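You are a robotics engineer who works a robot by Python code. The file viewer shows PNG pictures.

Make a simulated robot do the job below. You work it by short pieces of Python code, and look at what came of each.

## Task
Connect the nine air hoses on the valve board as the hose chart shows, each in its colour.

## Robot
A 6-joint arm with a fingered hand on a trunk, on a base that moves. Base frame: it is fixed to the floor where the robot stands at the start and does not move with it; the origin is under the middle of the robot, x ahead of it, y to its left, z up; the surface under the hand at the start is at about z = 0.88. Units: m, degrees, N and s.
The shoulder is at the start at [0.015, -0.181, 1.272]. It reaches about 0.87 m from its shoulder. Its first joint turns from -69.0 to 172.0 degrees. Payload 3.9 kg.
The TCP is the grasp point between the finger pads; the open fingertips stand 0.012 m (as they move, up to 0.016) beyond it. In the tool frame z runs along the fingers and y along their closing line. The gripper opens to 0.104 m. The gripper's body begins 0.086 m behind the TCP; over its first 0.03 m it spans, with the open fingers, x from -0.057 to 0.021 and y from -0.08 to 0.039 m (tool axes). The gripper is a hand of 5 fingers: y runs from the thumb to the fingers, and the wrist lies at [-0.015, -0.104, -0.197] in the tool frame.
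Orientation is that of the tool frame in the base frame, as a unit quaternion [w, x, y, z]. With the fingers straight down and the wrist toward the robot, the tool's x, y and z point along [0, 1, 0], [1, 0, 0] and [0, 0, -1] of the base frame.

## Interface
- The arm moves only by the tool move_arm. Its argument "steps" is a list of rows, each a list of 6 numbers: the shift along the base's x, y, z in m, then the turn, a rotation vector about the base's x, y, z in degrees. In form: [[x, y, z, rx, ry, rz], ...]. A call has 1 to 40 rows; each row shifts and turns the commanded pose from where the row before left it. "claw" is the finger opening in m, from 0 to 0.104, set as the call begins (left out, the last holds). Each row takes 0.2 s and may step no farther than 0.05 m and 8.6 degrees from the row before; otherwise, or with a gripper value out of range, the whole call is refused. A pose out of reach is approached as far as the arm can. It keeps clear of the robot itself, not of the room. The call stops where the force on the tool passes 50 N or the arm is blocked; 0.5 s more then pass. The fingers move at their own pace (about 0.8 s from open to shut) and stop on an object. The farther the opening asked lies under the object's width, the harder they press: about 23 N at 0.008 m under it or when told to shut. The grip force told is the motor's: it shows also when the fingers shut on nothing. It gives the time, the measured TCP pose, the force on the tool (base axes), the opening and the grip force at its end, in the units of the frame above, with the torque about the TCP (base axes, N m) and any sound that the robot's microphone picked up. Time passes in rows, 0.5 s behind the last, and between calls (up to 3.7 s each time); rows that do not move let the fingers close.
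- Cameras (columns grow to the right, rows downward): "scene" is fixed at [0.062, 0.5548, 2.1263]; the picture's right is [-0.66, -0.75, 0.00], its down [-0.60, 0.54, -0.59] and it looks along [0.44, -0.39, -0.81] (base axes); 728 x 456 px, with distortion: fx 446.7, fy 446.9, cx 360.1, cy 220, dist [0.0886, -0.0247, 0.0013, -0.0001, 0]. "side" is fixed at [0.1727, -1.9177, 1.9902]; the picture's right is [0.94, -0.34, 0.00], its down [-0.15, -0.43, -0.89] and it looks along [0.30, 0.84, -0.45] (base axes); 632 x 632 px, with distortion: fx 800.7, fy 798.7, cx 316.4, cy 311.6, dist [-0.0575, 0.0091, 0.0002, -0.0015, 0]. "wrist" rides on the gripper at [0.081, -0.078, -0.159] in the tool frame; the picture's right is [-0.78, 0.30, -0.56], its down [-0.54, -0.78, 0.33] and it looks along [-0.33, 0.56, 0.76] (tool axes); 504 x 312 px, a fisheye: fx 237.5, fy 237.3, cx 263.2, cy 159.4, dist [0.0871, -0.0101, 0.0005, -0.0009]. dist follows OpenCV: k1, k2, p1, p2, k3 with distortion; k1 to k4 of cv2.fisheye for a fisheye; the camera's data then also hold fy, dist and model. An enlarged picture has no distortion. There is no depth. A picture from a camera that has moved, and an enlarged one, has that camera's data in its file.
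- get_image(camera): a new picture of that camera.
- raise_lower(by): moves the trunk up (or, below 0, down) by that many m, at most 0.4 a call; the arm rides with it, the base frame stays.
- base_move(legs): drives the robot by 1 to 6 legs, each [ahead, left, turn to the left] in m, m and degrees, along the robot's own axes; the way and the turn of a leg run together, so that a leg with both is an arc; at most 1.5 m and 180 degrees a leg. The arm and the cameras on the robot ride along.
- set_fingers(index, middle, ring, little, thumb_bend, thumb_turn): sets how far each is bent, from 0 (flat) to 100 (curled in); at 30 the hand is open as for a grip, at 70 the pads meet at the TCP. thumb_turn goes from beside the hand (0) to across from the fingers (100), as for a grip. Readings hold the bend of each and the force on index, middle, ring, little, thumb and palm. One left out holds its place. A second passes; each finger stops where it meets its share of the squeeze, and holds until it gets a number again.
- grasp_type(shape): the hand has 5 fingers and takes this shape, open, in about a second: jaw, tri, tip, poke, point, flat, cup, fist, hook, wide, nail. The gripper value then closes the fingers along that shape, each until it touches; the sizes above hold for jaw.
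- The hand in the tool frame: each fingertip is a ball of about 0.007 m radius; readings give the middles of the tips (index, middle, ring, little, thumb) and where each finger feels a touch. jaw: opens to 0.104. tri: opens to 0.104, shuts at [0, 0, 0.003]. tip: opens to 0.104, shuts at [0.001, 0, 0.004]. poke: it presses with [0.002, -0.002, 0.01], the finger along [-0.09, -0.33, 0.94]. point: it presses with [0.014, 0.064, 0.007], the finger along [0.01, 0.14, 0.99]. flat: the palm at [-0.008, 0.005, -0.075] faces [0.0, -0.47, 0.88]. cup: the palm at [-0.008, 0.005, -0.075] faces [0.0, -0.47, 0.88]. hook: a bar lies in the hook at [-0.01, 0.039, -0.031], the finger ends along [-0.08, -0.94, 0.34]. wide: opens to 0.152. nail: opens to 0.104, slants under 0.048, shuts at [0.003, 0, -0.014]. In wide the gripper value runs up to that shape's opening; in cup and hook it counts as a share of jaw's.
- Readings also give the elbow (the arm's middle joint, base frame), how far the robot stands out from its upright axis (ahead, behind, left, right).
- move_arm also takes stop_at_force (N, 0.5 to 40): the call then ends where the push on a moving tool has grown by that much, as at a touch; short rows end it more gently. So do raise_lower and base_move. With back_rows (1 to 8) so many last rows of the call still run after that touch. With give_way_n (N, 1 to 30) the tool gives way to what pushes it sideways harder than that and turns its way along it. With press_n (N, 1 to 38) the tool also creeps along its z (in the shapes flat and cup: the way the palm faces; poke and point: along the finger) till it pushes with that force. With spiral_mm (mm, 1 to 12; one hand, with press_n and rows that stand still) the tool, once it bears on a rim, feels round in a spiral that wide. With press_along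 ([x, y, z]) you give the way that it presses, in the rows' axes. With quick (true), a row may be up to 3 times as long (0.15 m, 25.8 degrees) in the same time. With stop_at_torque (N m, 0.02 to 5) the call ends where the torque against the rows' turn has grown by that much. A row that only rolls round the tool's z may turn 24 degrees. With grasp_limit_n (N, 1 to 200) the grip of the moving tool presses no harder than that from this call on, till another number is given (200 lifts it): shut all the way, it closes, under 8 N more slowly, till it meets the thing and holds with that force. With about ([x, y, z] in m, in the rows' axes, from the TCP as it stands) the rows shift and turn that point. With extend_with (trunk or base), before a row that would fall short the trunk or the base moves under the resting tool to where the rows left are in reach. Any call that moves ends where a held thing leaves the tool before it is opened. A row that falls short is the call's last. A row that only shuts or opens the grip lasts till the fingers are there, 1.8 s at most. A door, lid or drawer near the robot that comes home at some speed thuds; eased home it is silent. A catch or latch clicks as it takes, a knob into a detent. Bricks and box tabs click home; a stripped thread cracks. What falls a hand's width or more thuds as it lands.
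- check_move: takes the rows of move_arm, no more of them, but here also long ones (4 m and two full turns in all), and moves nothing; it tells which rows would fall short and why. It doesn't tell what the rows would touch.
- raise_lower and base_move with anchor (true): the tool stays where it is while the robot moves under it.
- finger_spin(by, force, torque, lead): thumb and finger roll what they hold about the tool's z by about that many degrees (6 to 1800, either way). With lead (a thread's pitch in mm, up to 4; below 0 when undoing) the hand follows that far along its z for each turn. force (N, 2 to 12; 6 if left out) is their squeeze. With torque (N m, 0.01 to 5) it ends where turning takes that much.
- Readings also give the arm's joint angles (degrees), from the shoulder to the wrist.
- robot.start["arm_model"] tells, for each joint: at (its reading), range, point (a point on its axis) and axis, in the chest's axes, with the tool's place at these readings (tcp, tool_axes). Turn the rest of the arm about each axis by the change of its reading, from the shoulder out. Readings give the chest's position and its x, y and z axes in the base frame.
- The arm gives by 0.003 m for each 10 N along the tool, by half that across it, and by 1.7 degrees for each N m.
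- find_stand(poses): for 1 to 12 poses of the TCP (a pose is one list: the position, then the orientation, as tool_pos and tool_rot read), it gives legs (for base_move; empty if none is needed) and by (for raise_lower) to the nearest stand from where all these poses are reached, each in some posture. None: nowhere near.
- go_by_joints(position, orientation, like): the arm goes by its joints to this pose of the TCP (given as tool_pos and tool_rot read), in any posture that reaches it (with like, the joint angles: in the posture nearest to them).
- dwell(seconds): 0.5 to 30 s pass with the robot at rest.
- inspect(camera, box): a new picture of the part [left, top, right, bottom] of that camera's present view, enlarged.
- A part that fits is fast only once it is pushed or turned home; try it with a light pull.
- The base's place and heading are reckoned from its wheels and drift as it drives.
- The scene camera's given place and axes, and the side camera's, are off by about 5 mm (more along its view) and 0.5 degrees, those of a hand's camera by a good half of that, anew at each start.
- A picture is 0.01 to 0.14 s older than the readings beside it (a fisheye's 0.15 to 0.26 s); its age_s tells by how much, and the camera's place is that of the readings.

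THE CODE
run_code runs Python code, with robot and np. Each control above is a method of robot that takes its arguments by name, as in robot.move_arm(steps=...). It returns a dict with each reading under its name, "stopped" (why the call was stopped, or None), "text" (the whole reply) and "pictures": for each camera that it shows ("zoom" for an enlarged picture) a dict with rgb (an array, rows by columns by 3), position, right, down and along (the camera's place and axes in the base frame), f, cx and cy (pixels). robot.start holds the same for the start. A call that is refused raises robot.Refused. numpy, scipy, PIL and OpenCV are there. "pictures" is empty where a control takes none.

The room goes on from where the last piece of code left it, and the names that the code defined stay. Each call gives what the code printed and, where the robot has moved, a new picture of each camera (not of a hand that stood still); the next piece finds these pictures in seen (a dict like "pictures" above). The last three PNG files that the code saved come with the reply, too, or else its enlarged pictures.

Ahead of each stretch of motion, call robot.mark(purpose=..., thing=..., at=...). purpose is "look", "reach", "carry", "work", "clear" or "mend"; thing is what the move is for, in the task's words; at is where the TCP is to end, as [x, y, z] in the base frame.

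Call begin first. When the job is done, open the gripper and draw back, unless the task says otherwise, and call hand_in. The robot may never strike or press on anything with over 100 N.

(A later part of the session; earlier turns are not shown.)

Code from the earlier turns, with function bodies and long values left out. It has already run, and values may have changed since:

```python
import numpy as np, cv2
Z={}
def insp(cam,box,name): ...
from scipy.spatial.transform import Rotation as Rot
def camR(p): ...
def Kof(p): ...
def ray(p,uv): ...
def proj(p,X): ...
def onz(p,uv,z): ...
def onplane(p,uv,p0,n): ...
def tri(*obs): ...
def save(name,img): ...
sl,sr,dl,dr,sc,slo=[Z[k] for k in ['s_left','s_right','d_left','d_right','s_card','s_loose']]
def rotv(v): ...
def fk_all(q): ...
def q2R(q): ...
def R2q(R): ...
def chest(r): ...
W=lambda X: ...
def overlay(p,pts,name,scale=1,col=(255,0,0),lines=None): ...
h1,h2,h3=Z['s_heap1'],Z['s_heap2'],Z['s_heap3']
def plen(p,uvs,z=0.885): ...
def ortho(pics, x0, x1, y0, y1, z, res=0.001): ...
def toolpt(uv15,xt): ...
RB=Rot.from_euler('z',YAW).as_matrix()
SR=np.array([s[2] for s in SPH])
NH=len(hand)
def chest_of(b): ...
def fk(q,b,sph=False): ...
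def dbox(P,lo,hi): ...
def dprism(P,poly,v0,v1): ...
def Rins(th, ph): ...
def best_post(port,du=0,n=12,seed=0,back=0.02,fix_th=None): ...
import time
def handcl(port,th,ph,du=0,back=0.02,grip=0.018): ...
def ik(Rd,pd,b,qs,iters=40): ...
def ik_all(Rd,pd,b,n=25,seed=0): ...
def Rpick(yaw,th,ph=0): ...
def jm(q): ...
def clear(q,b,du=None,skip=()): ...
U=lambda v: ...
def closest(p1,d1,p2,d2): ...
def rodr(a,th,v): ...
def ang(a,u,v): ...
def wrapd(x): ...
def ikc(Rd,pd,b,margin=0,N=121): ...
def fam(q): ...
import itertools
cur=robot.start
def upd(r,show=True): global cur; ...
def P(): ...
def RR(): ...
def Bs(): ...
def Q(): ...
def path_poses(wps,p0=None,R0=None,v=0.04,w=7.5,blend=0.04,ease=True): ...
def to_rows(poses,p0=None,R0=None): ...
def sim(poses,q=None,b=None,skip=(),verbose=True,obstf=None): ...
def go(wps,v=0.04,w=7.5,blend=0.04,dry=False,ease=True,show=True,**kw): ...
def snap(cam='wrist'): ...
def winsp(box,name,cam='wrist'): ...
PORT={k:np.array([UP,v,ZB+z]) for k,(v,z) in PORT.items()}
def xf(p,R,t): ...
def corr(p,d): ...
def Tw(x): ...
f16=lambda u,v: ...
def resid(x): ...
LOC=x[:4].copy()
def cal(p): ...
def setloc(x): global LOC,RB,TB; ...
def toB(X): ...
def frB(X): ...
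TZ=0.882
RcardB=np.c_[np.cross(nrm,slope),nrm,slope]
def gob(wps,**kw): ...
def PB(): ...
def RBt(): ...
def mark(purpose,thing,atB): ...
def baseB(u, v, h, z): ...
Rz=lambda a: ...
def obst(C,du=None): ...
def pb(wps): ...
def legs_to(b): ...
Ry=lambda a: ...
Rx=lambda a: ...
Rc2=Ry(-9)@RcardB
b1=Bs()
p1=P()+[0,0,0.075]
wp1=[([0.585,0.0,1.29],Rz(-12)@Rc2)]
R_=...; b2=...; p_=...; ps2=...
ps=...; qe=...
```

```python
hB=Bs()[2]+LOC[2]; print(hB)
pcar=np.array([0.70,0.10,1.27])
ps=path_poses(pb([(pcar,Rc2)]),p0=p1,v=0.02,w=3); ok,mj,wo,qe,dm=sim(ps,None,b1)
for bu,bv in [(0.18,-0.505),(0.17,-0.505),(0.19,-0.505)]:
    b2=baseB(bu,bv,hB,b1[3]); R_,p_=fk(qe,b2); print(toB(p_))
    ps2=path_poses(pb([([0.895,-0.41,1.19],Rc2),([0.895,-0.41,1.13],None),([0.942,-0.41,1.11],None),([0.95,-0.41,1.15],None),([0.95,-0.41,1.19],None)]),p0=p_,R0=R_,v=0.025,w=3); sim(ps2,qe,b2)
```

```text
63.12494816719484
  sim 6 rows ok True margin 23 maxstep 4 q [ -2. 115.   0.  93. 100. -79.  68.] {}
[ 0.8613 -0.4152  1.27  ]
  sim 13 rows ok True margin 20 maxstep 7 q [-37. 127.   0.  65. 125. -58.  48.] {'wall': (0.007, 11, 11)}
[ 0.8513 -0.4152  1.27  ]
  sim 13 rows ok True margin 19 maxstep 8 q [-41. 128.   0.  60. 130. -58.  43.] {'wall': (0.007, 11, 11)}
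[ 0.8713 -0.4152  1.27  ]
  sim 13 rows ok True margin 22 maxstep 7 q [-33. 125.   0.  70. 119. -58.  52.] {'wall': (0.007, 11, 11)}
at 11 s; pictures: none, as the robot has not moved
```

```python
mark('carry','tent card, set aside at the back of the right table',[0.942,-0.41,1.11])
upd(robot.raise_lower(by=0.075))
gob([(pcar,Rc2)],v=0.02,w=3)
print(PB())
if cur['stopped'] is None and cur['wrist_force'][2]<-1:
    upd(robot.base_move(legs=legs_to(baseB(0.03,-0.515,hB,0))))
print(PB(),cur['robot x, y, heading'],cur.get('touch'))
```

```text
t 12.9 p [0.6637, 0.1003, 1.1993] F [-1.4, 0.0, -3.2] T [0.02, -0.08, -0.01] gap 0.0001 grip 22.9 q [-21.1, 127.3, 0.0, 93.5, 118.6, -64.2, 69.4] | stop: None ['touch: [[0.0074, -0.002, 0.0051], [-0.0086, -0.0028, 0.0041], [-0.0288, -0.0037, 0.0009], -, [0.0011, -0.0068, 0.0025]]']
t 15.1 p [0.7024, 0.0477, 1.2705] F [0.7, 0.0, -2.4] T [0.01, -0.04, 0.0] gap 0.0001 grip 24.1 q [-4.8, 118.1, 0.0, 93.3, 102.7, -77.4, 68.8] | stop: None ['touch: [[0.0079, -0.0024, 0.0045], [-0.0101, -0.0031, 0.0044], [-0.0276, -0.0038, 0.0001], -, [0.0016, -0.0051, 0.0028]]', "joints allow a turn about the tool's z of: [80.0, -80.0]"]
[0.6994 0.1009 1.273 ]
t 19.5 p [0.6831, -0.4689, 1.2707] F [0.5, -0.5, -2.7] T [0.0, -0.08, -0.03] gap 0.0001 grip 23.0 q [-5.0, 118.4, 0.0, 93.2, 102.9, -77.2, 68.8] | stop: None ['touch: [[0.0064, -0.0002, 0.0039], [-0.0104, -0.0029, 0.0045], [-0.0268, -0.0046, -0.0002], -, [-0.0006, -0.0044, 0.0013]]']
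[ 0.7201 -0.4157  1.2732] [-0.0, -0.5127, 59.4] [[0.0064, -0.0002, 0.0039], [-0.0104, -0.0029, 0.0045], [-0.0268, -0.0046, -0.0002], None, [-0.0006, -0.0044, 0.0013]]
at 20 s; pictures: scene, wrist, side
```

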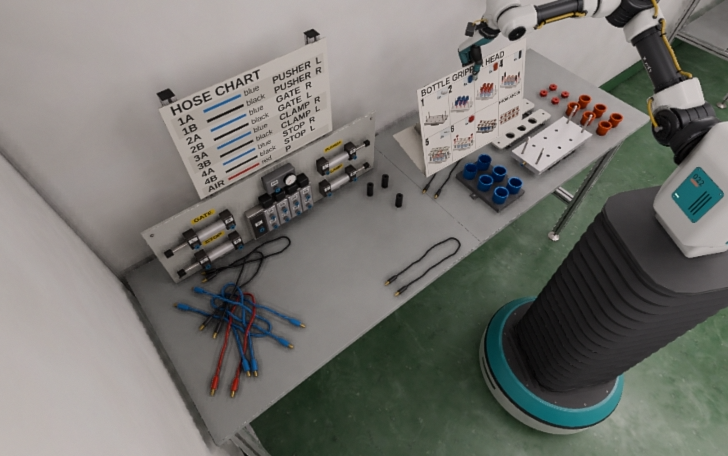

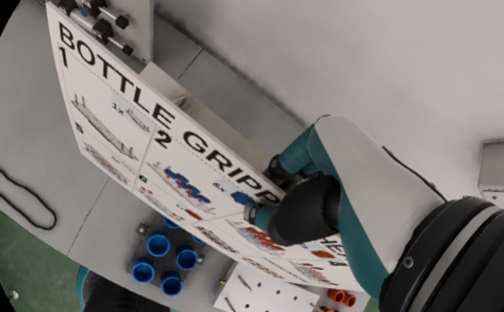

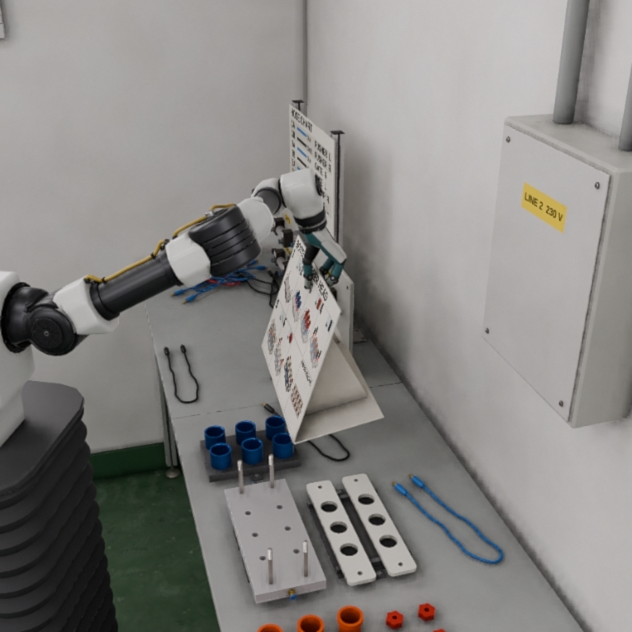

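```python
insp('scene',[370,30,560,190],'s_c1'); insp('side',[240,230,400,450],'d_c1')
```

```text
s_c1 2.87 times; it has an f, cx and cy of its own (453, 728, 3) 1283.4 67.3 538.4
d_c1 2.86 times; it has an f, cx and cy of its own (632, 632, 3) 2289.3 305.4 234.1
at 20 s; pictures: 047_zoom.png, 048_zoom.png
```

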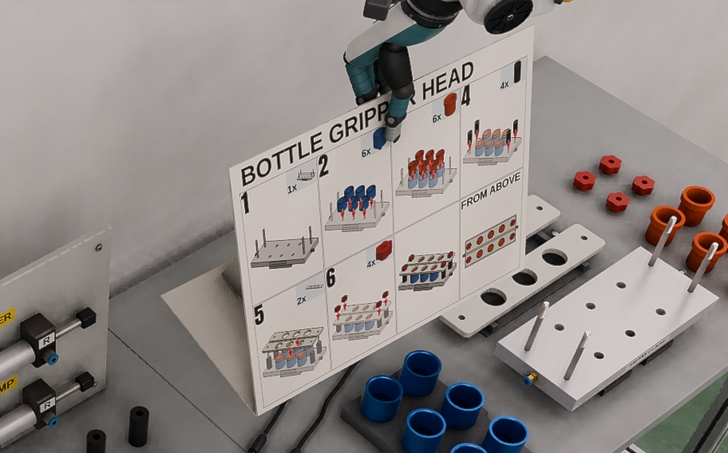

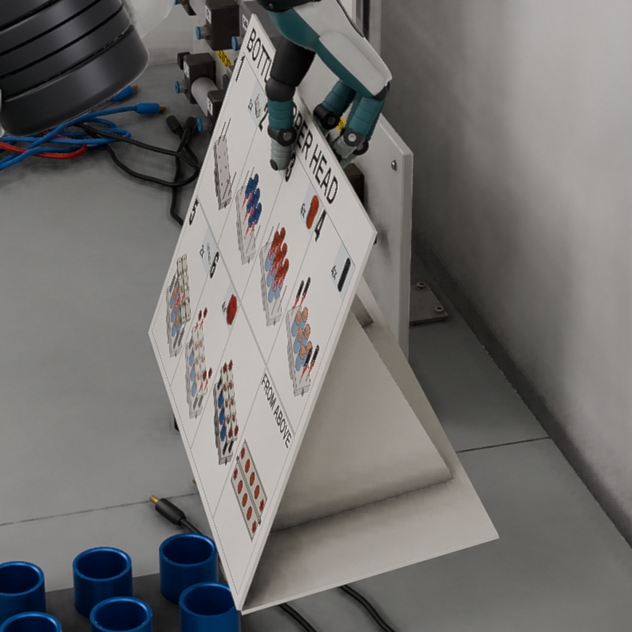

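```python
a,b=cal(Z['s_c1']),cal(Z['d_c1'])
CC={}
for n,u1,u2 in [('TL',(229,168),(252,14)),('TR',(534,27),(374,232)),('BL',(256,415),(148,334)),('BR',(526,268),(237,610))]:
    CC[n],e=tri((a,u1),(b,u2)); print(n,CC[n],round(e,4))
ev=U(CC['TL']-CC['TR']); print('edge dir',ev,np.degrees(np.arctan2(-ev[0],ev[1])),np.degrees(np.arcsin(ev[2])))
sl2=U(CC['TL']+CC['TR']-CC['BL']-CC['BR']); print('slope',np.degrees(np.arcsin(sl2[2])))
print('rear R',onplane(b,(498,538),CC['BR'],ev),'rear L',onplane(a,(160,296),CC['BL'],ev))
print('thumb',tri((a,(392,134)),(b,(280,165))), PB()+RBt()@np.array(cur['fingertips'][4]))
```

```text
TL [ 0.7428 -0.2162  1.3075] 0.0004
TR [ 0.7104 -0.6354  1.3151] 0.0013
BL [ 0.6488 -0.2144  1.0224] 0.0016
BR [ 0.6149 -0.6361  1.0333] 0.0003
edge dir [ 0.0768  0.9969 -0.0181] -4.406956209747653 -1.036885230680268
slope 71.51043508344955
rear R [ 0.8031 -0.65    1.0671] rear L [ 0.837  -0.2282  1.0581]
thumb (array([ 0.7083, -0.4247,  1.2708]), np.float64(0.0015886931319321037)) [ 0.7099 -0.4151  1.273 ]
at 20 s; pictures: none, as the robot has not moved
```

```python
setloc(LOC+[-0.0015,-0.009,0,0])
b=toB([Bs()[0],Bs()[1],0]); print(b)
upd(robot.base_move(legs=legs_to(baseB(0.175,b[1]+0.003,Bs()[2]+LOC[2],0))))
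print(PB())
if cur['stopped'] is None:
    Rpark=Rz(3.5)@RBt()
    gob([([0.885,-0.413,1.165],Rpark)],v=0.02,w=2)
    print(PB())
insp('scene',[350,40,520,180],'s_c2'); insp('side',[290,290,460,500],'d_c2')
```

```text
[ 0.0409 -0.5211  0.0025]
t 21.5 p [0.816, -0.4774, 1.2689] F [0.2, 0.4, -3.2] T [-0.02, -0.07, 0.0] gap 0.0001 grip 23.0 q [-5.0, 118.4, 0.0, 93.3, 102.9, -77.2, 68.9] | stop: None ['touch: [[0.006, -0.0003, 0.0031], [-0.0113, -0.0033, 0.0044], [-0.0262, -0.0032, -0.0006], -, [0.0004, -0.005, 0.0023]]']
[ 0.8517 -0.4229  1.2714]
t 23.9 p [0.8518, -0.4717, 1.1652] F [0.4, -1.0, -2.6] T [0.03, -0.08, 0.01] gap 0.0001 grip 23.0 q [-21.8, 116.2, 0.0, 88.4, 100.7, -61.1, 65.4] | stop: None ['touch: [[0.0063, -0.0011, 0.0039], [-0.0112, -0.0031, 0.004], [-0.0269, -0.0043, 0.0002], -, [-0.0007, -0.0056, 0.0026]]', "joints allow a turn about the tool's z of: [70.0, -60.0]"]
[ 0.887  -0.4145  1.1677]
s_c2 3.28 times; it has an f, cx and cy of its own (453, 728, 3) 1466.0 121.0 583.4
d_c2 2.99 times; it has an f, cx and cy of its own (632, 632, 3) 2391.9 139.5 64.8
at 24 s; pictures: scene, wrist, side, 051_zoom.png, 052_zoom.png
```

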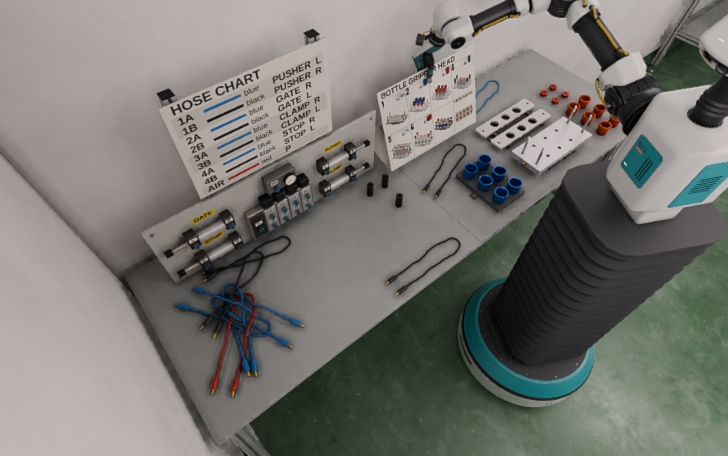

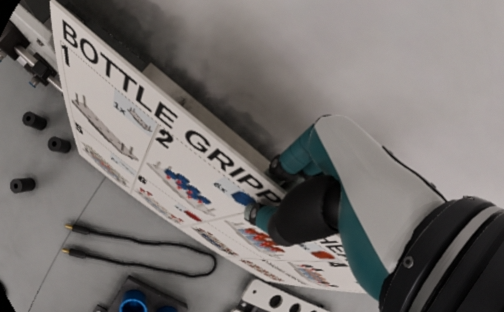

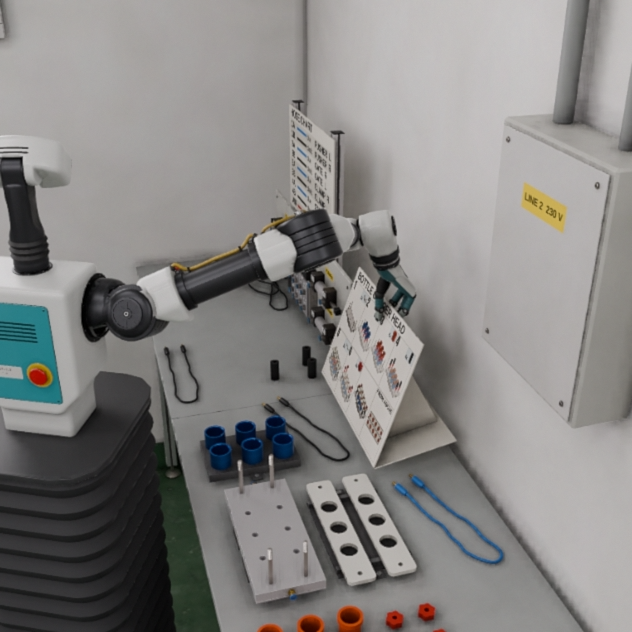

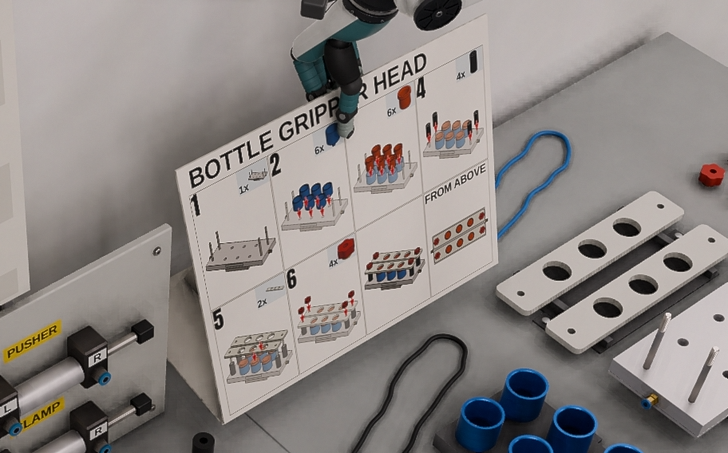

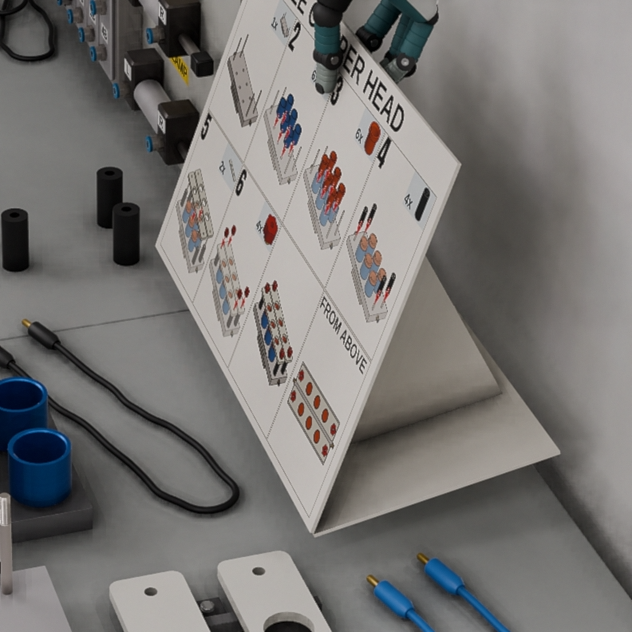

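```python
a,b=cal(Z['s_c2']),cal(Z['d_c2'])
for n,u1,u2 in [('TR',(487,14),(458,164)),('BL',(224,424),(156,244)),('BR',(497,263),(311,531))]:
    CC[n],e=tri((a,u1),(b,u2)); print(n,CC[n],round(e,4))
ev=U(CC['BL']-CC['BR']); print('edge dir',ev,np.degrees(np.arctan2(-ev[0],ev[1])),np.degrees(np.arcsin(ev[2])))
sl2=U(CC['TR']-CC['BR']); print('slope',np.degrees(np.arcsin(sl2[2])))
print('rear R',onplane(b,(559,453),CC['BR'],ev),'TL',onplane(a,(176,170),CC['BL'],ev))
print('thumb',tri((a,(345,128)),(b,(325,85))), PB()+RBt()@np.array(cur['fingertips'][4]))
```

```text
TR [ 0.8892 -0.6263  1.2101] 0.0005
BL [ 0.8054 -0.2082  0.9189] 0.0006
BR [ 0.7943 -0.6282  0.9269] 0.0005
edge dir [ 0.0263  0.9995 -0.019 ] -1.5098860266965992 -1.087435821247593
slope 71.46385897321849
rear R [ 0.9826 -0.6326  0.9597] TL [ 0.9004 -0.2053  1.2036]
thumb (array([ 0.8762, -0.4149,  1.1679]), np.float64(0.0016325511553429272)) [ 0.8778 -0.4152  1.1682]
at 24 s; pictures: none, as the robot has not moved
```

```python
p=PB(); R=Rz(1.0)@RBt(); vv=p[1]+0.004
arc=[([0.800+0.2635*np.cos(np.radians(a)),vv,TZ+0.2635*np.sin(np.radians(a))],R) for a in (70.6,67,63.5,60.0)]
gob(arc,v=0.008,w=2,blend=0.004,stop_at_force=9)
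print(PB(),cur.get('touch'))
insp('side',[290,290,460,500],'d_c3')
```

```text
t 27.9 p [0.8937, -0.4696, 1.1079] F [-2.9, 0.4, 4.8] T [0.06, 0.14, 0.04] gap 0.0001 grip 23.9 q [-45.9, 126.6, 0.0, 69.8, 124.6, -46.3, 48.7] | stop: None ['touch: [[0.0059, -0.0016, 0.0046], [-0.0102, -0.0026, 0.0041], [-0.0268, -0.0035, 0.0002], [-0.0414, -0.0025, -0.013], [-0.0009, -0.0058, 0.0031]]', "joints allow a turn about the tool's z of: [40.0, -30.0]"]
[ 0.9286 -0.4091  1.1104] [[0.0059, -0.0016, 0.0046], [-0.0102, -0.0026, 0.0041], [-0.0268, -0.0035, 0.0002], [-0.0414, -0.0025, -0.013], [-0.0009, -0.0058, 0.0031]]
d_c3 2.99 times; it has an f, cx and cy of its own (632, 632, 3) 2391.9 139.5 64.8
at 28 s; pictures: scene, wrist, side, 055_zoom.png
```

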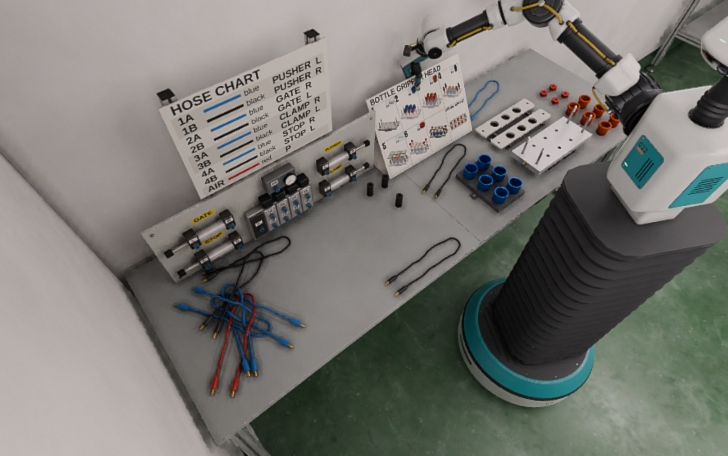

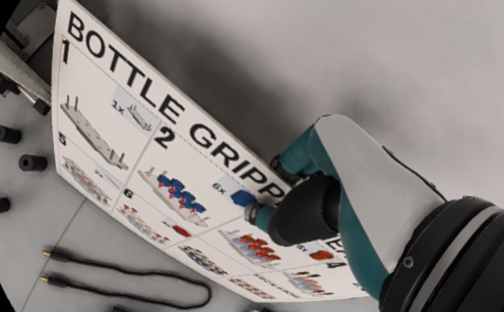

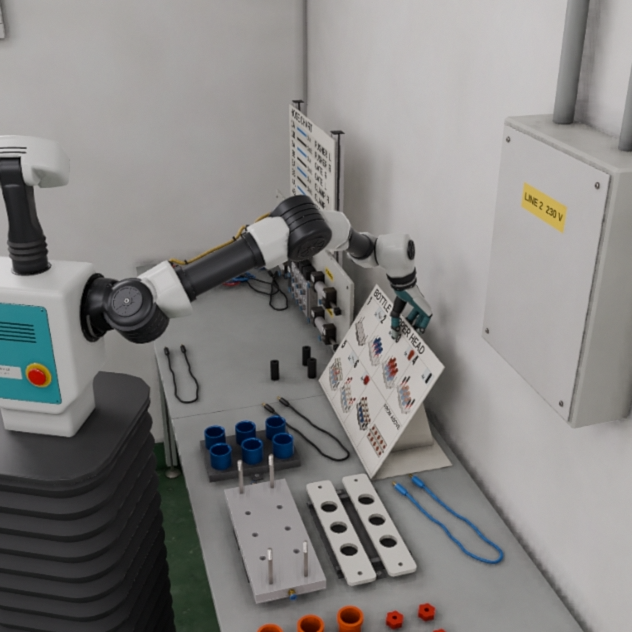

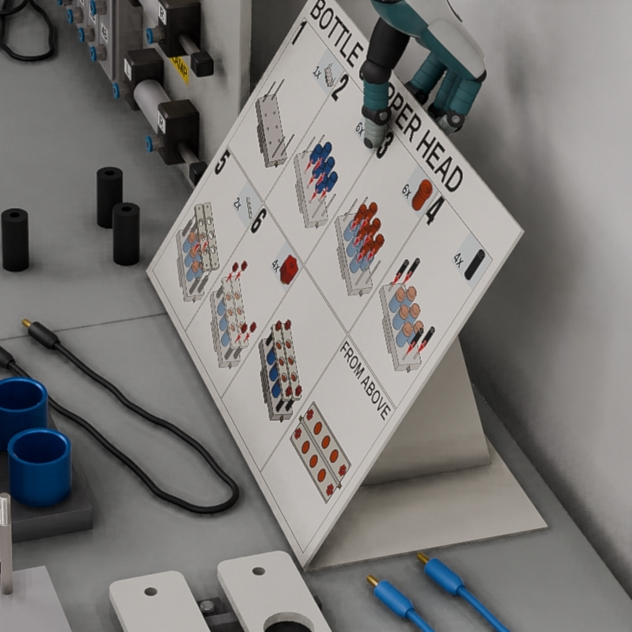

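```python
CARD=(0.797,-0.412)
def RinsB(th,ph): return Rx(ph)@Ry(-th)@np.array([[1,0,0],[0,-1,0],[0,0,-1.]])
def RpickB(yaw,th,ph=0): return Rz(yaw)@RinsB(th,ph)
def best_for(R,p,b,f,skip=('table',)):
    best=None
    for q in ikc(RB@R,frB(p),b,0):
        if fam(q)!=f: continue
        C=fk(q,b,True)[2]; o=obst(C); cl=min((v-SR)[NH:].min() for v in o.values())
        sc_=min(jm(q),cl*1000)
        if best is None or sc_>best[0]: best=(sc_,q,cl)
    return best
t=time.time(); res=[]
tests=['STOP L','GATE L','1B','4B','AIR','CLAMP R','PUSHER R']
for th in (30,40):
  for bu,bv,bh,bz in itertools.product([0.1,0.15,0.19],[0.15,0.22,0.29,0.36],[10,20,30,40,50],[1.25,1.35]):
    b=baseB(bu,bv,bh,bz); row=[]
    for nm in tests:
        bs=[best_for(RinsB(th,ph),PORT[nm]-[0.018,0,0],b,'D-') for ph in (0,)]
        row.append(round(max([x[0] for x in bs if x is not None],default=-99)))
    res.append((min(row),th,(bu,bv,bh,bz),row))
for th in (30,40):
    for r in sorted([r for r in res if r[1]==th],key=lambda r:(-r[0],-sum(r[3])))[:8]: print(r)
print(time.time()-t)
```

```text
(-99, 30, (0.19, 0.36, 30, 1.35), [8, 6, 23, 25, 4, 30, -99])
(-99, 30, (0.1, 0.36, 30, 1.35), [-99, -99, 32, 36, 14, 51, 36])
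(-99, 30, (0.1, 0.36, 20, 1.35), [-99, -99, 22, 35, 22, 39, 39])
(-99, 30, (0.15, 0.36, 20, 1.35), [-99, -99, 20, 34, 16, 47, 31])
(-99, 30, (0.1, 0.29, 30, 1.35), [-99, -99, 25, 34, 15, 44, 28])
(-99, 30, (0.1, 0.36, 20, 1.25), [-99, -99, 22, 29, 14, 40, 28])
(-99, 30, (0.19, 0.36, 20, 1.35), [-99, -99, 18, 31, 13, 42, 27])
(-99, 30, (0.1, 0.36, 10, 1.25), [-99, -99, 12, 24, 14, 43, 35])
(-99, 40, (0.19, 0.36, 30, 1.35), [7, 4, 27, 32, 11, 16, -99])
(-99, 40, (0.1, 0.36, 20, 1.35), [-99, -99, 22, 35, 24, 46, 45])
(-99, 40, (0.1, 0.36, 30, 1.35), [-99, -99, 31, 38, 21, 37, 37])
(-99, 40, (0.15, 0.36, 20, 1.35), [-99, -99, 19, 34, 22, 44, 39])
(-99, 40, (0.1, 0.36, 20, 1.25), [-99, -99, 21, 36, 20, 47, 33])
(-99, 40, (0.1, 0.29, 30, 1.35), [-99, -99, 25, 37, 22, 37, 35])
(-99, 40, (0.19, 0.36, 20, 1.35), [-99, -99, 17, 34, 20, 40, 35])
(-99, 40, (0.1, 0.29, 20, 1.35), [-99, -99, 16, 27, 17, 45, 40])
8.762062788009644
at 28 s; pictures: none, as the robot has not moved
```

```python
TH=33
a=cal(h1);b_=cal(h2);c_=cal(h3);d_=cal(sl)
def plug_from(p,tipuv,rearuv,z=TZ+0.007):
    A=onz(p,tipuv,z);B=onz(p,rearuv,z); d=U(A-B); return A-d*0.029,float(np.degrees(np.arctan2(d[1],d[0]))%360),np.linalg.norm(A-B)
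PL={'blueA1':plug_from(a,(146,120),(215,142)),'blueA2':plug_from(a,(44,213),(133,238)),'blk4a':plug_from(a,(195,362),(266,285)),'blk4b':plug_from(a,(278,410),(316,316)),
'blk3a':plug_from(a,(198,36),(288,8)),'blk3b':plug_from(a,(205,82),(288,35)),
'red1':plug_from(b_,(110,392),(133,281)),'red2':plug_from(b_,(226,405),(253,294)),'blueB1':plug_from(b_,(326,285),(292,188)),'blueB2':plug_from(b_,(365,287),(346,185)),'blueC1':plug_from(b_,(583,122),(497,69)),
'blueC2':plug_from(c_,(480,424),(390,381)),'blk1a':plug_from(cal(sc),(417,325),(447,303)),'blk1b':plug_from(cal(sc),(442,353),(470,331)),'blk2a':plug_from(cal(slo),(225,385),(244,356)),'blk2b':plug_from(cal(slo),(261,401),(278,372)),
'blue1':plug_from(cal(slo),(332,157),(352,133)),'blue2':plug_from(cal(slo),(363,170),(380,148))}
for k,v in PL.items(): print(k,v[0].round(3),round(v[1]),round(v[2],3))
t=time.time(); res=[]
tests=['STOP L','GATE L','STOP R','1B','4B','AIR','CLAMP R','PUSHER R']; picks=['blueA1','blueA2','blk4a','red1','blueB1','blueC1','blk1a']
for bu,bv,bh,bz in itertools.product([0.1,0.17],[0.2,0.28,0.36],[20,30,40,50,60,70],[1.25,1.35]):
    b=baseB(bu,bv,bh,bz); row=[];row2=[]
    for nm in tests:
        bs=[(best_for(RinsB(TH,ph),PORT[nm]-[0.018,0,0],b,'D-'),ph) for ph in (-15,10,35)]
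        row.append(max([(round(x[0]),ph) for x,ph in bs if x is not None],default=(-99,0)))
    for nm in picks:
        x=best_for(RpickB(PL[nm][1],TH),PL[nm][0],b,'D-'); row2.append(-99 if x is None else round(x[0]))
    res.append(((bu,bv,bh,bz),row,row2))
print(tests,picks)
for r in sorted(res,key=lambda r:-sum(min(x[0],20) for x in r[1]))[:8]: print(r)
print()
for r in sorted(res,key=lambda r:-sum(min(x,20) for x in r[2]))[:8]: print(r)
print(time.time()-t)
```

```text
blueA1 [0.813 0.543 0.889] 34 0.04
blueA2 [0.798 0.606 0.889] 36 0.049
blk4a [0.712 0.572 0.889] 108 0.048
blk4b [0.675 0.557 0.889] 130 0.049
blk3a [0.857 0.488 0.889] 73 0.047
blk3b [0.837 0.497 0.889] 88 0.047
red1 [0.542 0.634 0.889] 140 0.048
red2 [0.505 0.596 0.889] 137 0.048
blueB1 [0.53  0.549 0.889] 168 0.049
blueB2 [0.517 0.531 0.889] 160 0.049
blueC1 [0.52  0.433 0.889] 201 0.05
blueC2 [0.55  0.373 0.889] 206 0.051
blk1a [0.483 0.059 0.889] 90 0.049
blk1b [0.437 0.06  0.889] 91 0.046
blk2a [ 0.688 -0.277  0.889] 111 0.052
blk2b [ 0.646 -0.294  0.889] 113 0.05
blue1 [ 0.886 -0.659  0.889] 107 0.059
blue2 [ 0.843 -0.673  0.889] 108 0.052
['STOP L', 'GATE L', 'STOP R', '1B', '4B', 'AIR', 'CLAMP R', 'PUSHER R'] ['blueA1', 'blueA2', 'blk4a', 'red1', 'blueB1', 'blueC1', 'blk1a']
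((0.1, 0.36, 30, 1.35), [(19, 35), (18, 35), (29, 35), (36, 35), (39, 35), (21, -15), (51, 35), (47, 35)], [-99, -99, 21, 10, 22, -99, -99])
((0.1, 0.28, 40, 1.35), [(16, 35), (22, 35), (26, 35), (29, -15), (30, -15), (13, -15), (35, -15), (25, -15)], [-99, -99, 23, 13, 24, 5, -99])
((0.1, 0.36, 30, 1.25), [(18, 35), (16, 35), (22, 35), (25, -15), (29, 35), (14, -15), (48, 35), (27, -15)], [11, -99, 20, 7, 10, -99, -99])
((0.17, 0.36, 30, 1.35), [(14, 35), (12, 35), (25, 35), (29, 35), (30, -15), (14, -15), (37, -15), (29, -15)], [8, 5, 15, 1, 15, -99, -99])
((0.1, 0.28, 30, 1.25), [(12, 35), (12, 35), (21, 35), (22, 10), (26, -15), (14, -15), (37, 35), (21, -15)], [-99, -99, 12, -99, 12, -99, -99])
((0.1, 0.36, 20, 1.25), [(8, 35), (8, 35), (18, 35), (24, 35), (33, -15), (21, -15), (46, -15), (34, -15)], [-99, -99, 9, -99, 7, -99, -99])
((0.17, 0.28, 30, 1.35), [(8, 35), (6, 35), (16, 35), (28, 35), (30, 35), (15, -15), (35, -15), (20, -15)], [-99, -99, 8, -99, 7, -99, -99])
((0.17, 0.36, 20, 1.35), [(4, 35), (2, 35), (14, 35), (30, 35), (35, 35), (19, -15), (53, 35), (44, 35)], [-99, -99, 6, -99, 5, -99, -99])

((0.1, 0.28, 70, 1.35), [(15, 10), (8, -15), (13, -15), (9, -15), (-99, 0), (-99, 0), (-99, 0), (-99, 0)], [35, 33, 57, 45, 44, 46, -99])
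((0.1, 0.36, 60, 1.35), [(21, 10), (9, -15), (17, 10), (15, -15), (3, -15), (-99, 0), (-99, 0), (-99, 0)], [41, 33, 53, 40, 41, 36, -99])
((0.17, 0.28, 60, 1.35), [(16, 10), (5, 35), (10, 10), (5, -15), (8, -15), (-99, 0), (-99, 0), (-99, 0)], [29, 25, 40, 25, 38, 29, -99])
((0.17, 0.28, 70, 1.35), [(9, 10), (-99, 0), (22, 35), (-99, 0), (-99, 0), (-99, 0), (-99, 0), (-99, 0)], [33, 34, 46, 37, 33, 35, -99])
((0.17, 0.36, 50, 1.35), [(18, 10), (6, 35), (14, 10), (14, 10), (16, -15), (-99, 0), (-99, 0), (-99, 0)], [25, 20, 38, 22, 35, 21, -99])
((0.17, 0.36, 60, 1.35), [(11, 10), (1, 35), (9, 10), (5, -15), (-99, 0), (-99, 0), (-99, 0), (-99, 0)], [36, 30, 42, 31, 30, 34, -99])
((0.17, 0.2, 70, 1.35), [(10, 10), (5, -15), (7, 10), (-99, 0), (-99, 0), (-99, 0), (-99, 0), (-99, 0)], [30, 17, 44, 30, 44, 37, -99])
((0.1, 0.36, 50, 1.35), [(23, 10), (15, -15), (23, 10), (23, 10), (26, -15), (2, -15), (7, -15), (-99, 0)], [31, 26, 44, 32, 38, 16, -99])
12.460229635238647
at 28 s; pictures: none, as the robot has not moved
```

```python
p=PB(); wp=[(p+[0.008,0,0.03],None),(p+[0.012,0,0.06],None),(p+[0.0,0,0.10],None),([0.85,-0.38,1.27],None)]
gob(wp,v=0.025,blend=0.015,dry=True)
res=[]
for bu,bv,bh in itertools.product([0.0,0.05,0.1,0.15],[-0.4,-0.3,-0.2,-0.1],[0,15,30,45,63]):
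    b=baseB(bu,bv,bh,1.35); x=best_for(RpickB(111,TH),PL['blk2a'][0],b,'D-')
    x2=best_for(RpickB(90,TH),np.array([0.56,-0.2,1.10]),b,'D-')
    if x is not None: res.append((round(x[0]),(bu,bv,bh),x[1].round(0),round(x[2],3),None if x2 is None else (round(x2[0]),x2[1].round(0))))
for r in sorted(res,key=lambda r:-r[0])[:20]: print(r)
```

```text
sim 10 rows ok True margin 18 maxstep 5 q [-16. 129.   0.  88. 115. -66.  62.] {'wall': (0.015, 2, 11), 'card': (0.005, 0, 18)}
   every row is in reach
fingertips at the last pose, as now bent (base frame): [[0.82, -0.43, 1.261], [0.819, -0.446, 1.262], [0.82, -0.463, 1.264], [0.826, -0.478, 1.277], [0.809, -0.436, 1.266]]
(24, (0.0, -0.4, 30), array([ 40.,  11.,   0.,  48.,  42., -50.,   0.]), np.float64(0.024), (6, array([ 28., -17.,   0., 105., -11., -84.,  39.])))
(24, (0.0, -0.4, 45), array([ 21.,  29.,   0.,  68.,  50., -47.,  16.]), np.float64(0.024), (26, array([ 20.,   7.,   0., 118.,  -1., -89.,  57.])))
(24, (0.0, -0.4, 63), array([-13.,  56.,   0.,  81.,  61., -23.,  43.]), np.float64(0.024), None)
(24, (0.0, -0.3, 30), array([ 32.,  22.,   0.,  57.,  54., -55.,  -3.]), np.float64(0.024), (24, array([ 21.,   1.,   0., 119.,   5., -91.,  44.])))
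(24, (0.0, -0.3, 45), array([  9.,  43.,   0.,  73.,  68., -43.,  12.]), np.float64(0.024), (13, array([  0.,  41.,   0., 131.,  21., -79.,  81.])))
(24, (0.0, -0.2, 30), array([ 28.,  34.,   0.,  57.,  68., -57., -10.]), np.float64(0.024), (16, array([  7.,  34.,   0., 128.,  29., -80.,  63.])))
(24, (0.0, -0.2, 45), array([ -1.,  56.,   0.,  70.,  94., -38.,  -3.]), np.float64(0.024), None)
(24, (0.0, -0.1, 30), array([ 31.,  42.,   0.,  43.,  82., -60., -25.]), np.float64(0.024), None)
(24, (0.0, -0.1, 45), array([ -4.,  63.,   0.,  54., 120., -44., -27.]), np.float64(0.024), None)
(24, (0.05, -0.4, 30), array([ 28.,  10.,   0.,  69.,  36., -55.,   9.]), np.float64(0.024), None)
(24, (0.05, -0.4, 45), array([ 11.,  29.,   0.,  83.,  44., -47.,  26.]), np.float64(0.024), (19, array([ 16.,  -3.,   0., 125.,  -9., -92.,  51.])))
(24, (0.05, -0.4, 63), array([-24.,  56.,   0.,  91.,  39., -18.,  68.]), np.float64(0.024), None)
(24, (0.05, -0.3, 15), array([ 36.,   5.,   0.,  58.,  41., -60.,  -7.]), np.float64(0.024), None)
(24, (0.05, -0.3, 30), array([ 20.,  23.,   0.,  76.,  50., -56.,   7.]), np.float64(0.024), (16, array([ 16.,  -7.,   0., 127.,  -1., -95.,  39.])))
(24, (0.05, -0.3, 45), array([ -3.,  45.,   0.,  87.,  62., -38.,  25.]), np.float64(0.024), (5, array([ -3.,  33.,   0., 139.,  14., -86.,  78.])))
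(24, (0.05, -0.2, 15), array([ 33.,  16.,   0.,  60.,  53., -64., -11.]), np.float64(0.024), (17, array([ 18.,  -6.,   0., 126.,  10., -97.,  31.])))
(24, (0.05, -0.2, 30), array([ 13.,  37.,   0.,  76.,  68., -53.,   1.]), np.float64(0.024), (7, array([ -0.,  34.,   0., 137.,  26., -82.,  67.])))
(24, (0.05, -0.2, 45), array([-18.,  62.,   0.,  85.,  94., -25.,   8.]), np.float64(0.024), None)
(24, (0.05, -0.1, 15), array([ 35.,  27.,   0.,  51.,  66., -66., -21.]), np.float64(0.024), (13, array([  8.,  32.,   0., 131.,  39., -82.,  51.])))
(24, (0.05, -0.1, 30), array([ 10.,  48.,   0.,  68.,  88., -52., -12.]), np.float64(0.024), None)
at 28 s; pictures: scene, wrist, side
```

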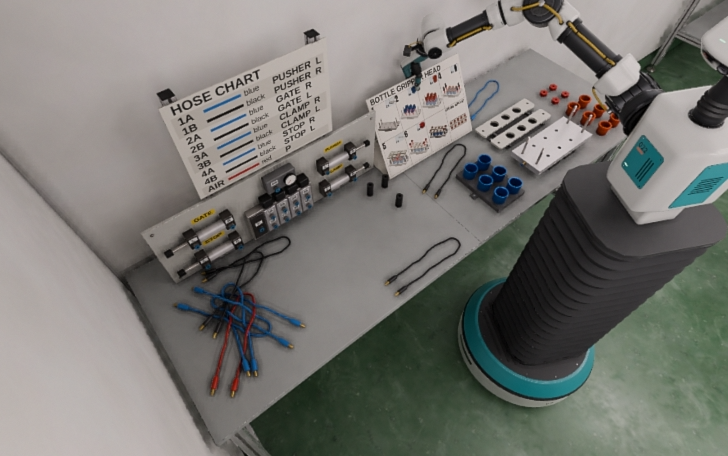

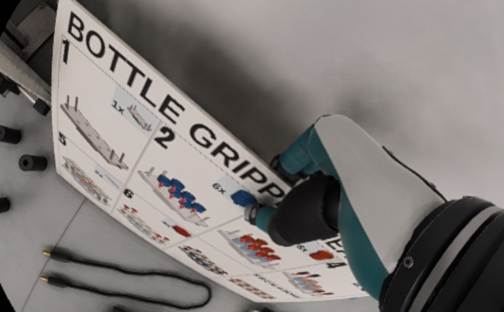

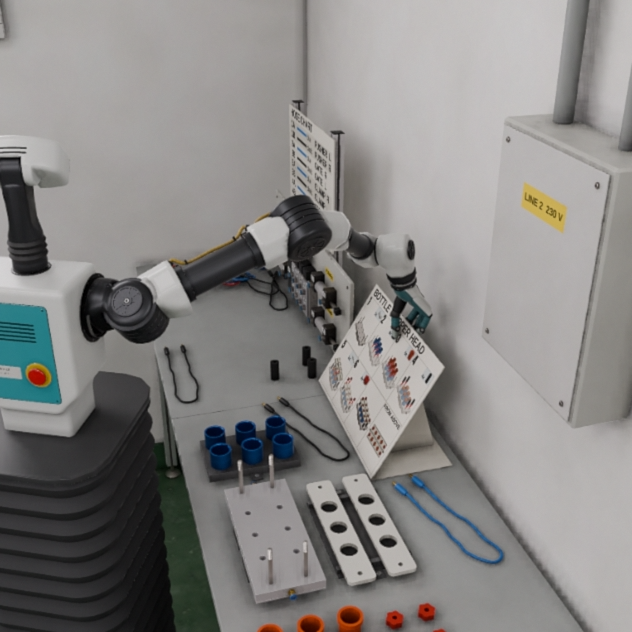

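```python
mark('clear','tent card',[0.85,-0.38,1.27])
upd(robot.move_arm(steps=[[0]*6],claw=0.04))
p=PB(); gob([(p+[0.008,0,0.03],None),(p+[0.012,0,0.06],None),(p+[0.0,0,0.10],None),([0.85,-0.38,1.27],None)],v=0.025,blend=0.015)
if cur['stopped'] is None:
    mark('reach','black hose on the right table',PL['blk2a'][0])
    upd(robot.base_move(legs=legs_to(baseB(0.0,-0.3,30,0))))
    r=upd(robot.grasp_type(shape='tip')); print(r['text'])
```

```text
t 30.5 p [0.8942, -0.4694, 1.108] F [0.1, -1.0, -0.7] T [0.0, 0.05, 0.01] gap 0.04 grip 0.1 q [-45.2, 126.3, 0.0, 70.7, 123.3, -46.4, 49.7] | stop: None ['mean force: [0.11, -0.27, -0.23]', "joints allow a turn about the tool's z of: [40.0, -30.0]"]
t 33.7 p [0.8175, -0.4352, 1.2649] F [0.2, 0.3, 0.3] T [-0.01, -0.01, 0.0] gap 0.04 grip 0.1 q [-16.9, 129.5, 0.0, 88.4, 114.8, -66.1, 62.8] | stop: None ["joints allow a turn about the tool's z of: [50.0, -60.0]"]
t 36.2 p [0.5905, -0.5878, 1.268] F [0.1, 0.7, -1.1] T [0.0, 0.03, -0.04] gap 0.04 grip 0.0 q [-16.5, 129.5, 0.0, 88.8, 114.5, -66.2, 63.2] | stop: None []
t 37.1 p [0.5914, -0.5901, 1.2676] F [-0.1, -0.1, 0.0] T [0.02, 0.03, -0.02] gap 0.1043 grip 0.2 q [-16.6, 129.4, 0.0, 88.6, 114.7, -66.3, 63.0] | stop: None []
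time_s: 37.1
tool_pos: [0.5914, -0.5901, 1.2676]
tool_rot: [-0.159, 0.863, 0.471, -0.087]
wrist_force: [-0.1, -0.1, 0.0]
torque: [0.02, 0.03, -0.02]
finger_gap: 0.1043
grip_force: 0.2
shape: tip
bend: [30.0, 91.0, 93.0, 92.0, 33.0, 97.0]
finger forces: [0.0, 0.1, 0.1, 0.0, 0.1, 0.0]
fingertips: [[-0.0001, 0.0585, 0.0021], [-0.009, -0.0046, -0.0444], [-0.0247, -0.0074, -0.0511], [-0.0375, -0.0091, -0.0562], [0.0, -0.0583, 0.0014]]
joint angles: [-16.6, 129.4, 0.0, 88.6, 114.7, -66.3, 63.0]
elbow: [0.2492, -0.6353, 1.5388]
trunk travel left (down, up): [-0.449, 0.008]
robot x, y, heading: [-0.0287, -0.2856, 26.1]
stands out: [0.48, 0.314, 0.287, 0.624]
chest position: [-0.0563, -0.3047, 1.3461]
chest axes: [[0.8969, 0.4423, -0.0009], [-0.4423, 0.8969, 0.004], [0.0026, -0.0032, 1.0]]
at 37 s; pictures: scene, wrist, side
```

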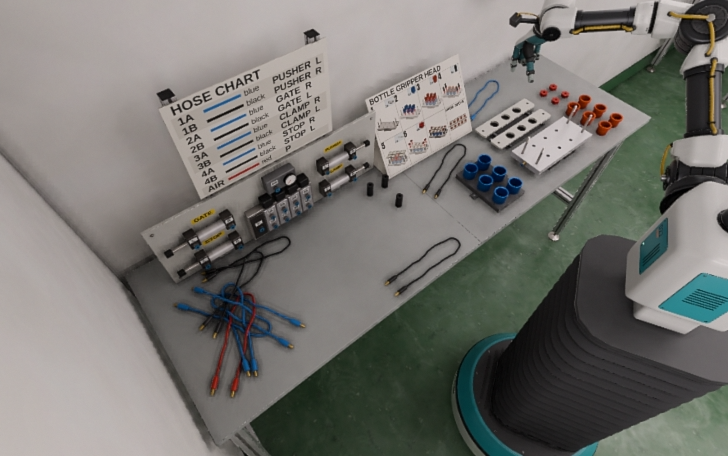

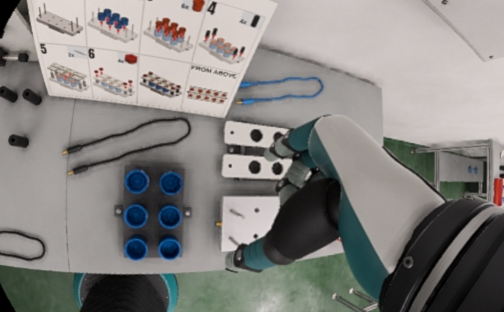

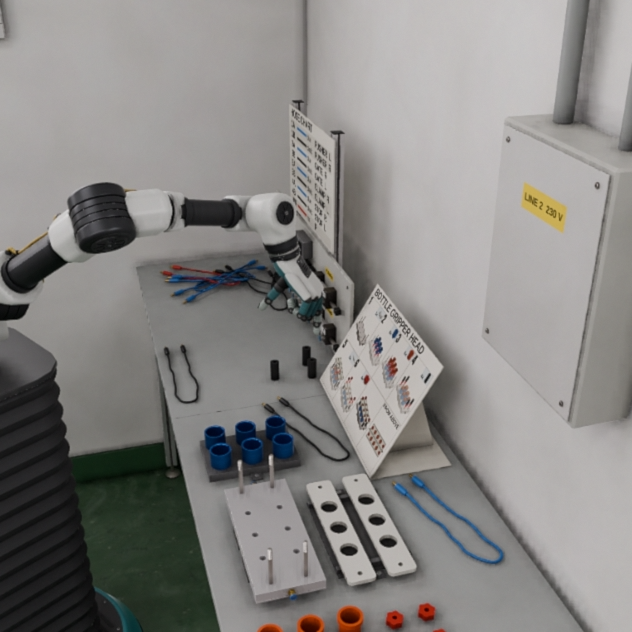

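```python
ppre=np.array([0.675,-0.285,1.06]); Rp=RpickB(111,TH)
sols=ikc(RB@Rp,frB(ppre),Bs()); print([q.round(0) for q in sols])
qg=[q for q in sols if fam(q)=='D-'][0]
for t_ in np.linspace(0,1,11):
    q=Q()*(1-t_)+qg*t_; R_,p_,C=fk(q,Bs(),True); o={k:(v-SR).min() for k,v in obst(C).items()}; k=min(o,key=o.get)
    print(round(t_,1),toB(p_).round(3),toB(C[-4]).round(2),k,round(o[k],3))
```

```text
[array([-60., 143.,   0.,  90.,  92.,  25.,  77.]), array([ 31.,  32.,   0.,  88.,  53., -74.,  22.])]
0.0 [ 0.639 -0.543  1.264] [ 0.31 -0.62  1.54] fixture 0.245
0.1 [ 0.64  -0.571  1.243] [ 0.3  -0.66  1.5 ] fixture 0.221
0.2 [ 0.642 -0.588  1.216] [ 0.3  -0.69  1.46] fixture 0.19
0.3 [ 0.644 -0.593  1.184] [ 0.29 -0.71  1.41] fixture 0.157
0.4 [ 0.648 -0.584  1.15 ] [ 0.29 -0.71  1.35] fixture 0.123
0.5 [ 0.653 -0.563  1.117] [ 0.3  -0.71  1.3 ] fixture 0.094
0.6 [ 0.659 -0.528  1.088] [ 0.3  -0.69  1.25] fixture 0.086
0.7 [ 0.666 -0.481  1.066] [ 0.31 -0.66  1.2 ] cups 0.09
0.8 [ 0.672 -0.423  1.053] [ 0.32 -0.62  1.17] cups 0.081
0.9 [ 0.676 -0.357  1.051] [ 0.32 -0.57  1.14] cups 0.082
1.0 [ 0.675 -0.285  1.06 ] [ 0.33 -0.51  1.12] fixture 0.109
at 37 s; pictures: none, as the robot has not moved
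```

```python
r=upd(robot.go_by_joints(position=[float(x) for x in frB(ppre)],orientation=R2q(RB@Rp),like=[float(x) for x in qg]))
print(PB(),np.degrees(Rot.from_matrix(RBt()@Rp.T).as_rotvec()))
w3=snap()
```

```text
t 41.5 p [0.652, -0.3263, 1.0567] F [0.6, -0.4, -0.1] T [-0.01, 0.01, 0.0] gap 0.1043 grip 0.0 q [31.7, 30.7, 0.0, 86.1, 50.7, -75.4, 21.3] | stop: None []
[ 0.6765 -0.2849  1.0592] [-0.3759 -0.0334  0.1457]
at 42 s; pictures: scene, wrist, side
```

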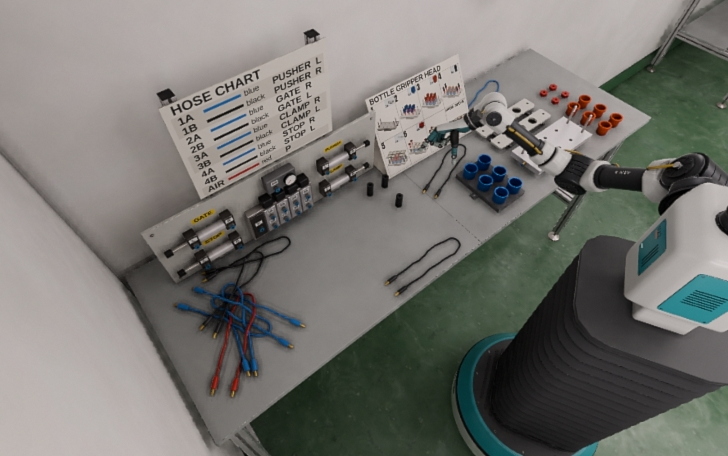

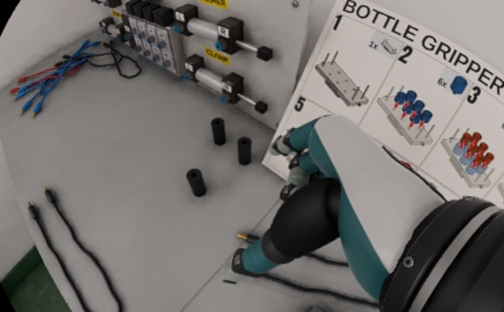

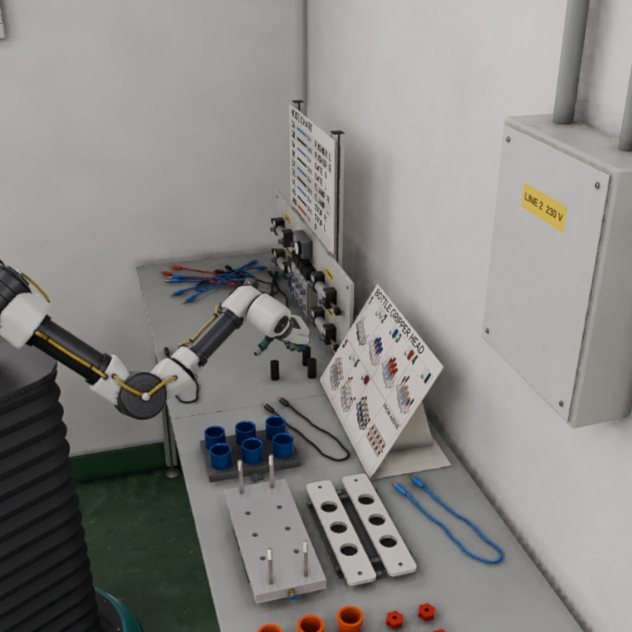

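```python
winsp([100,0,250,110],'w3a'); winsp([200,200,300,300],'w3b')
def rect(p,c,e1,e2,half,res):
    n=int(round(half/res)); g=np.arange(-n,n+1)*res
    A,B=np.meshgrid(g,g); Pp=np.array(c)+A[...,None]*np.array(e1)+B[...,None]*np.array(e2)
    uv=proj(p,Pp.reshape(-1,3)).reshape(A.shape+(2,)).astype(np.float32)
    return cv2.remap(p['rgb'],uv[...,0],uv[...,1],cv2.INTER_CUBIC)
E1=np.array([0,-1.,0]);E2=np.array([0,0,-1.])
tiles=[rect(cal(Z[n]),PORT[k],E1,E2,0.015,0.00015) for n,k in [('w1a','AIR'),('w1a','P'),('w1b','PUSHER L'),('s_valve','AIR'),('s_valve','4B'),('d_right','CLAMP R')]]
tiles2=[rect(cal(Z['w3a']),PORT[k],E1,E2,0.03,0.0003) for k in ['CLAMP R','CLAMP L','PUSHER R','PUSHER L','4B','1A']]
save('o1.png',np.vstack([np.hstack(tiles),np.hstack(tiles2)]))
save('o2.png',np.hstack([Z['w3a']['rgb'],Z['w3b']['rgb']]))
```

```text
at 42 s; pictures: o1.png, o2.png
```

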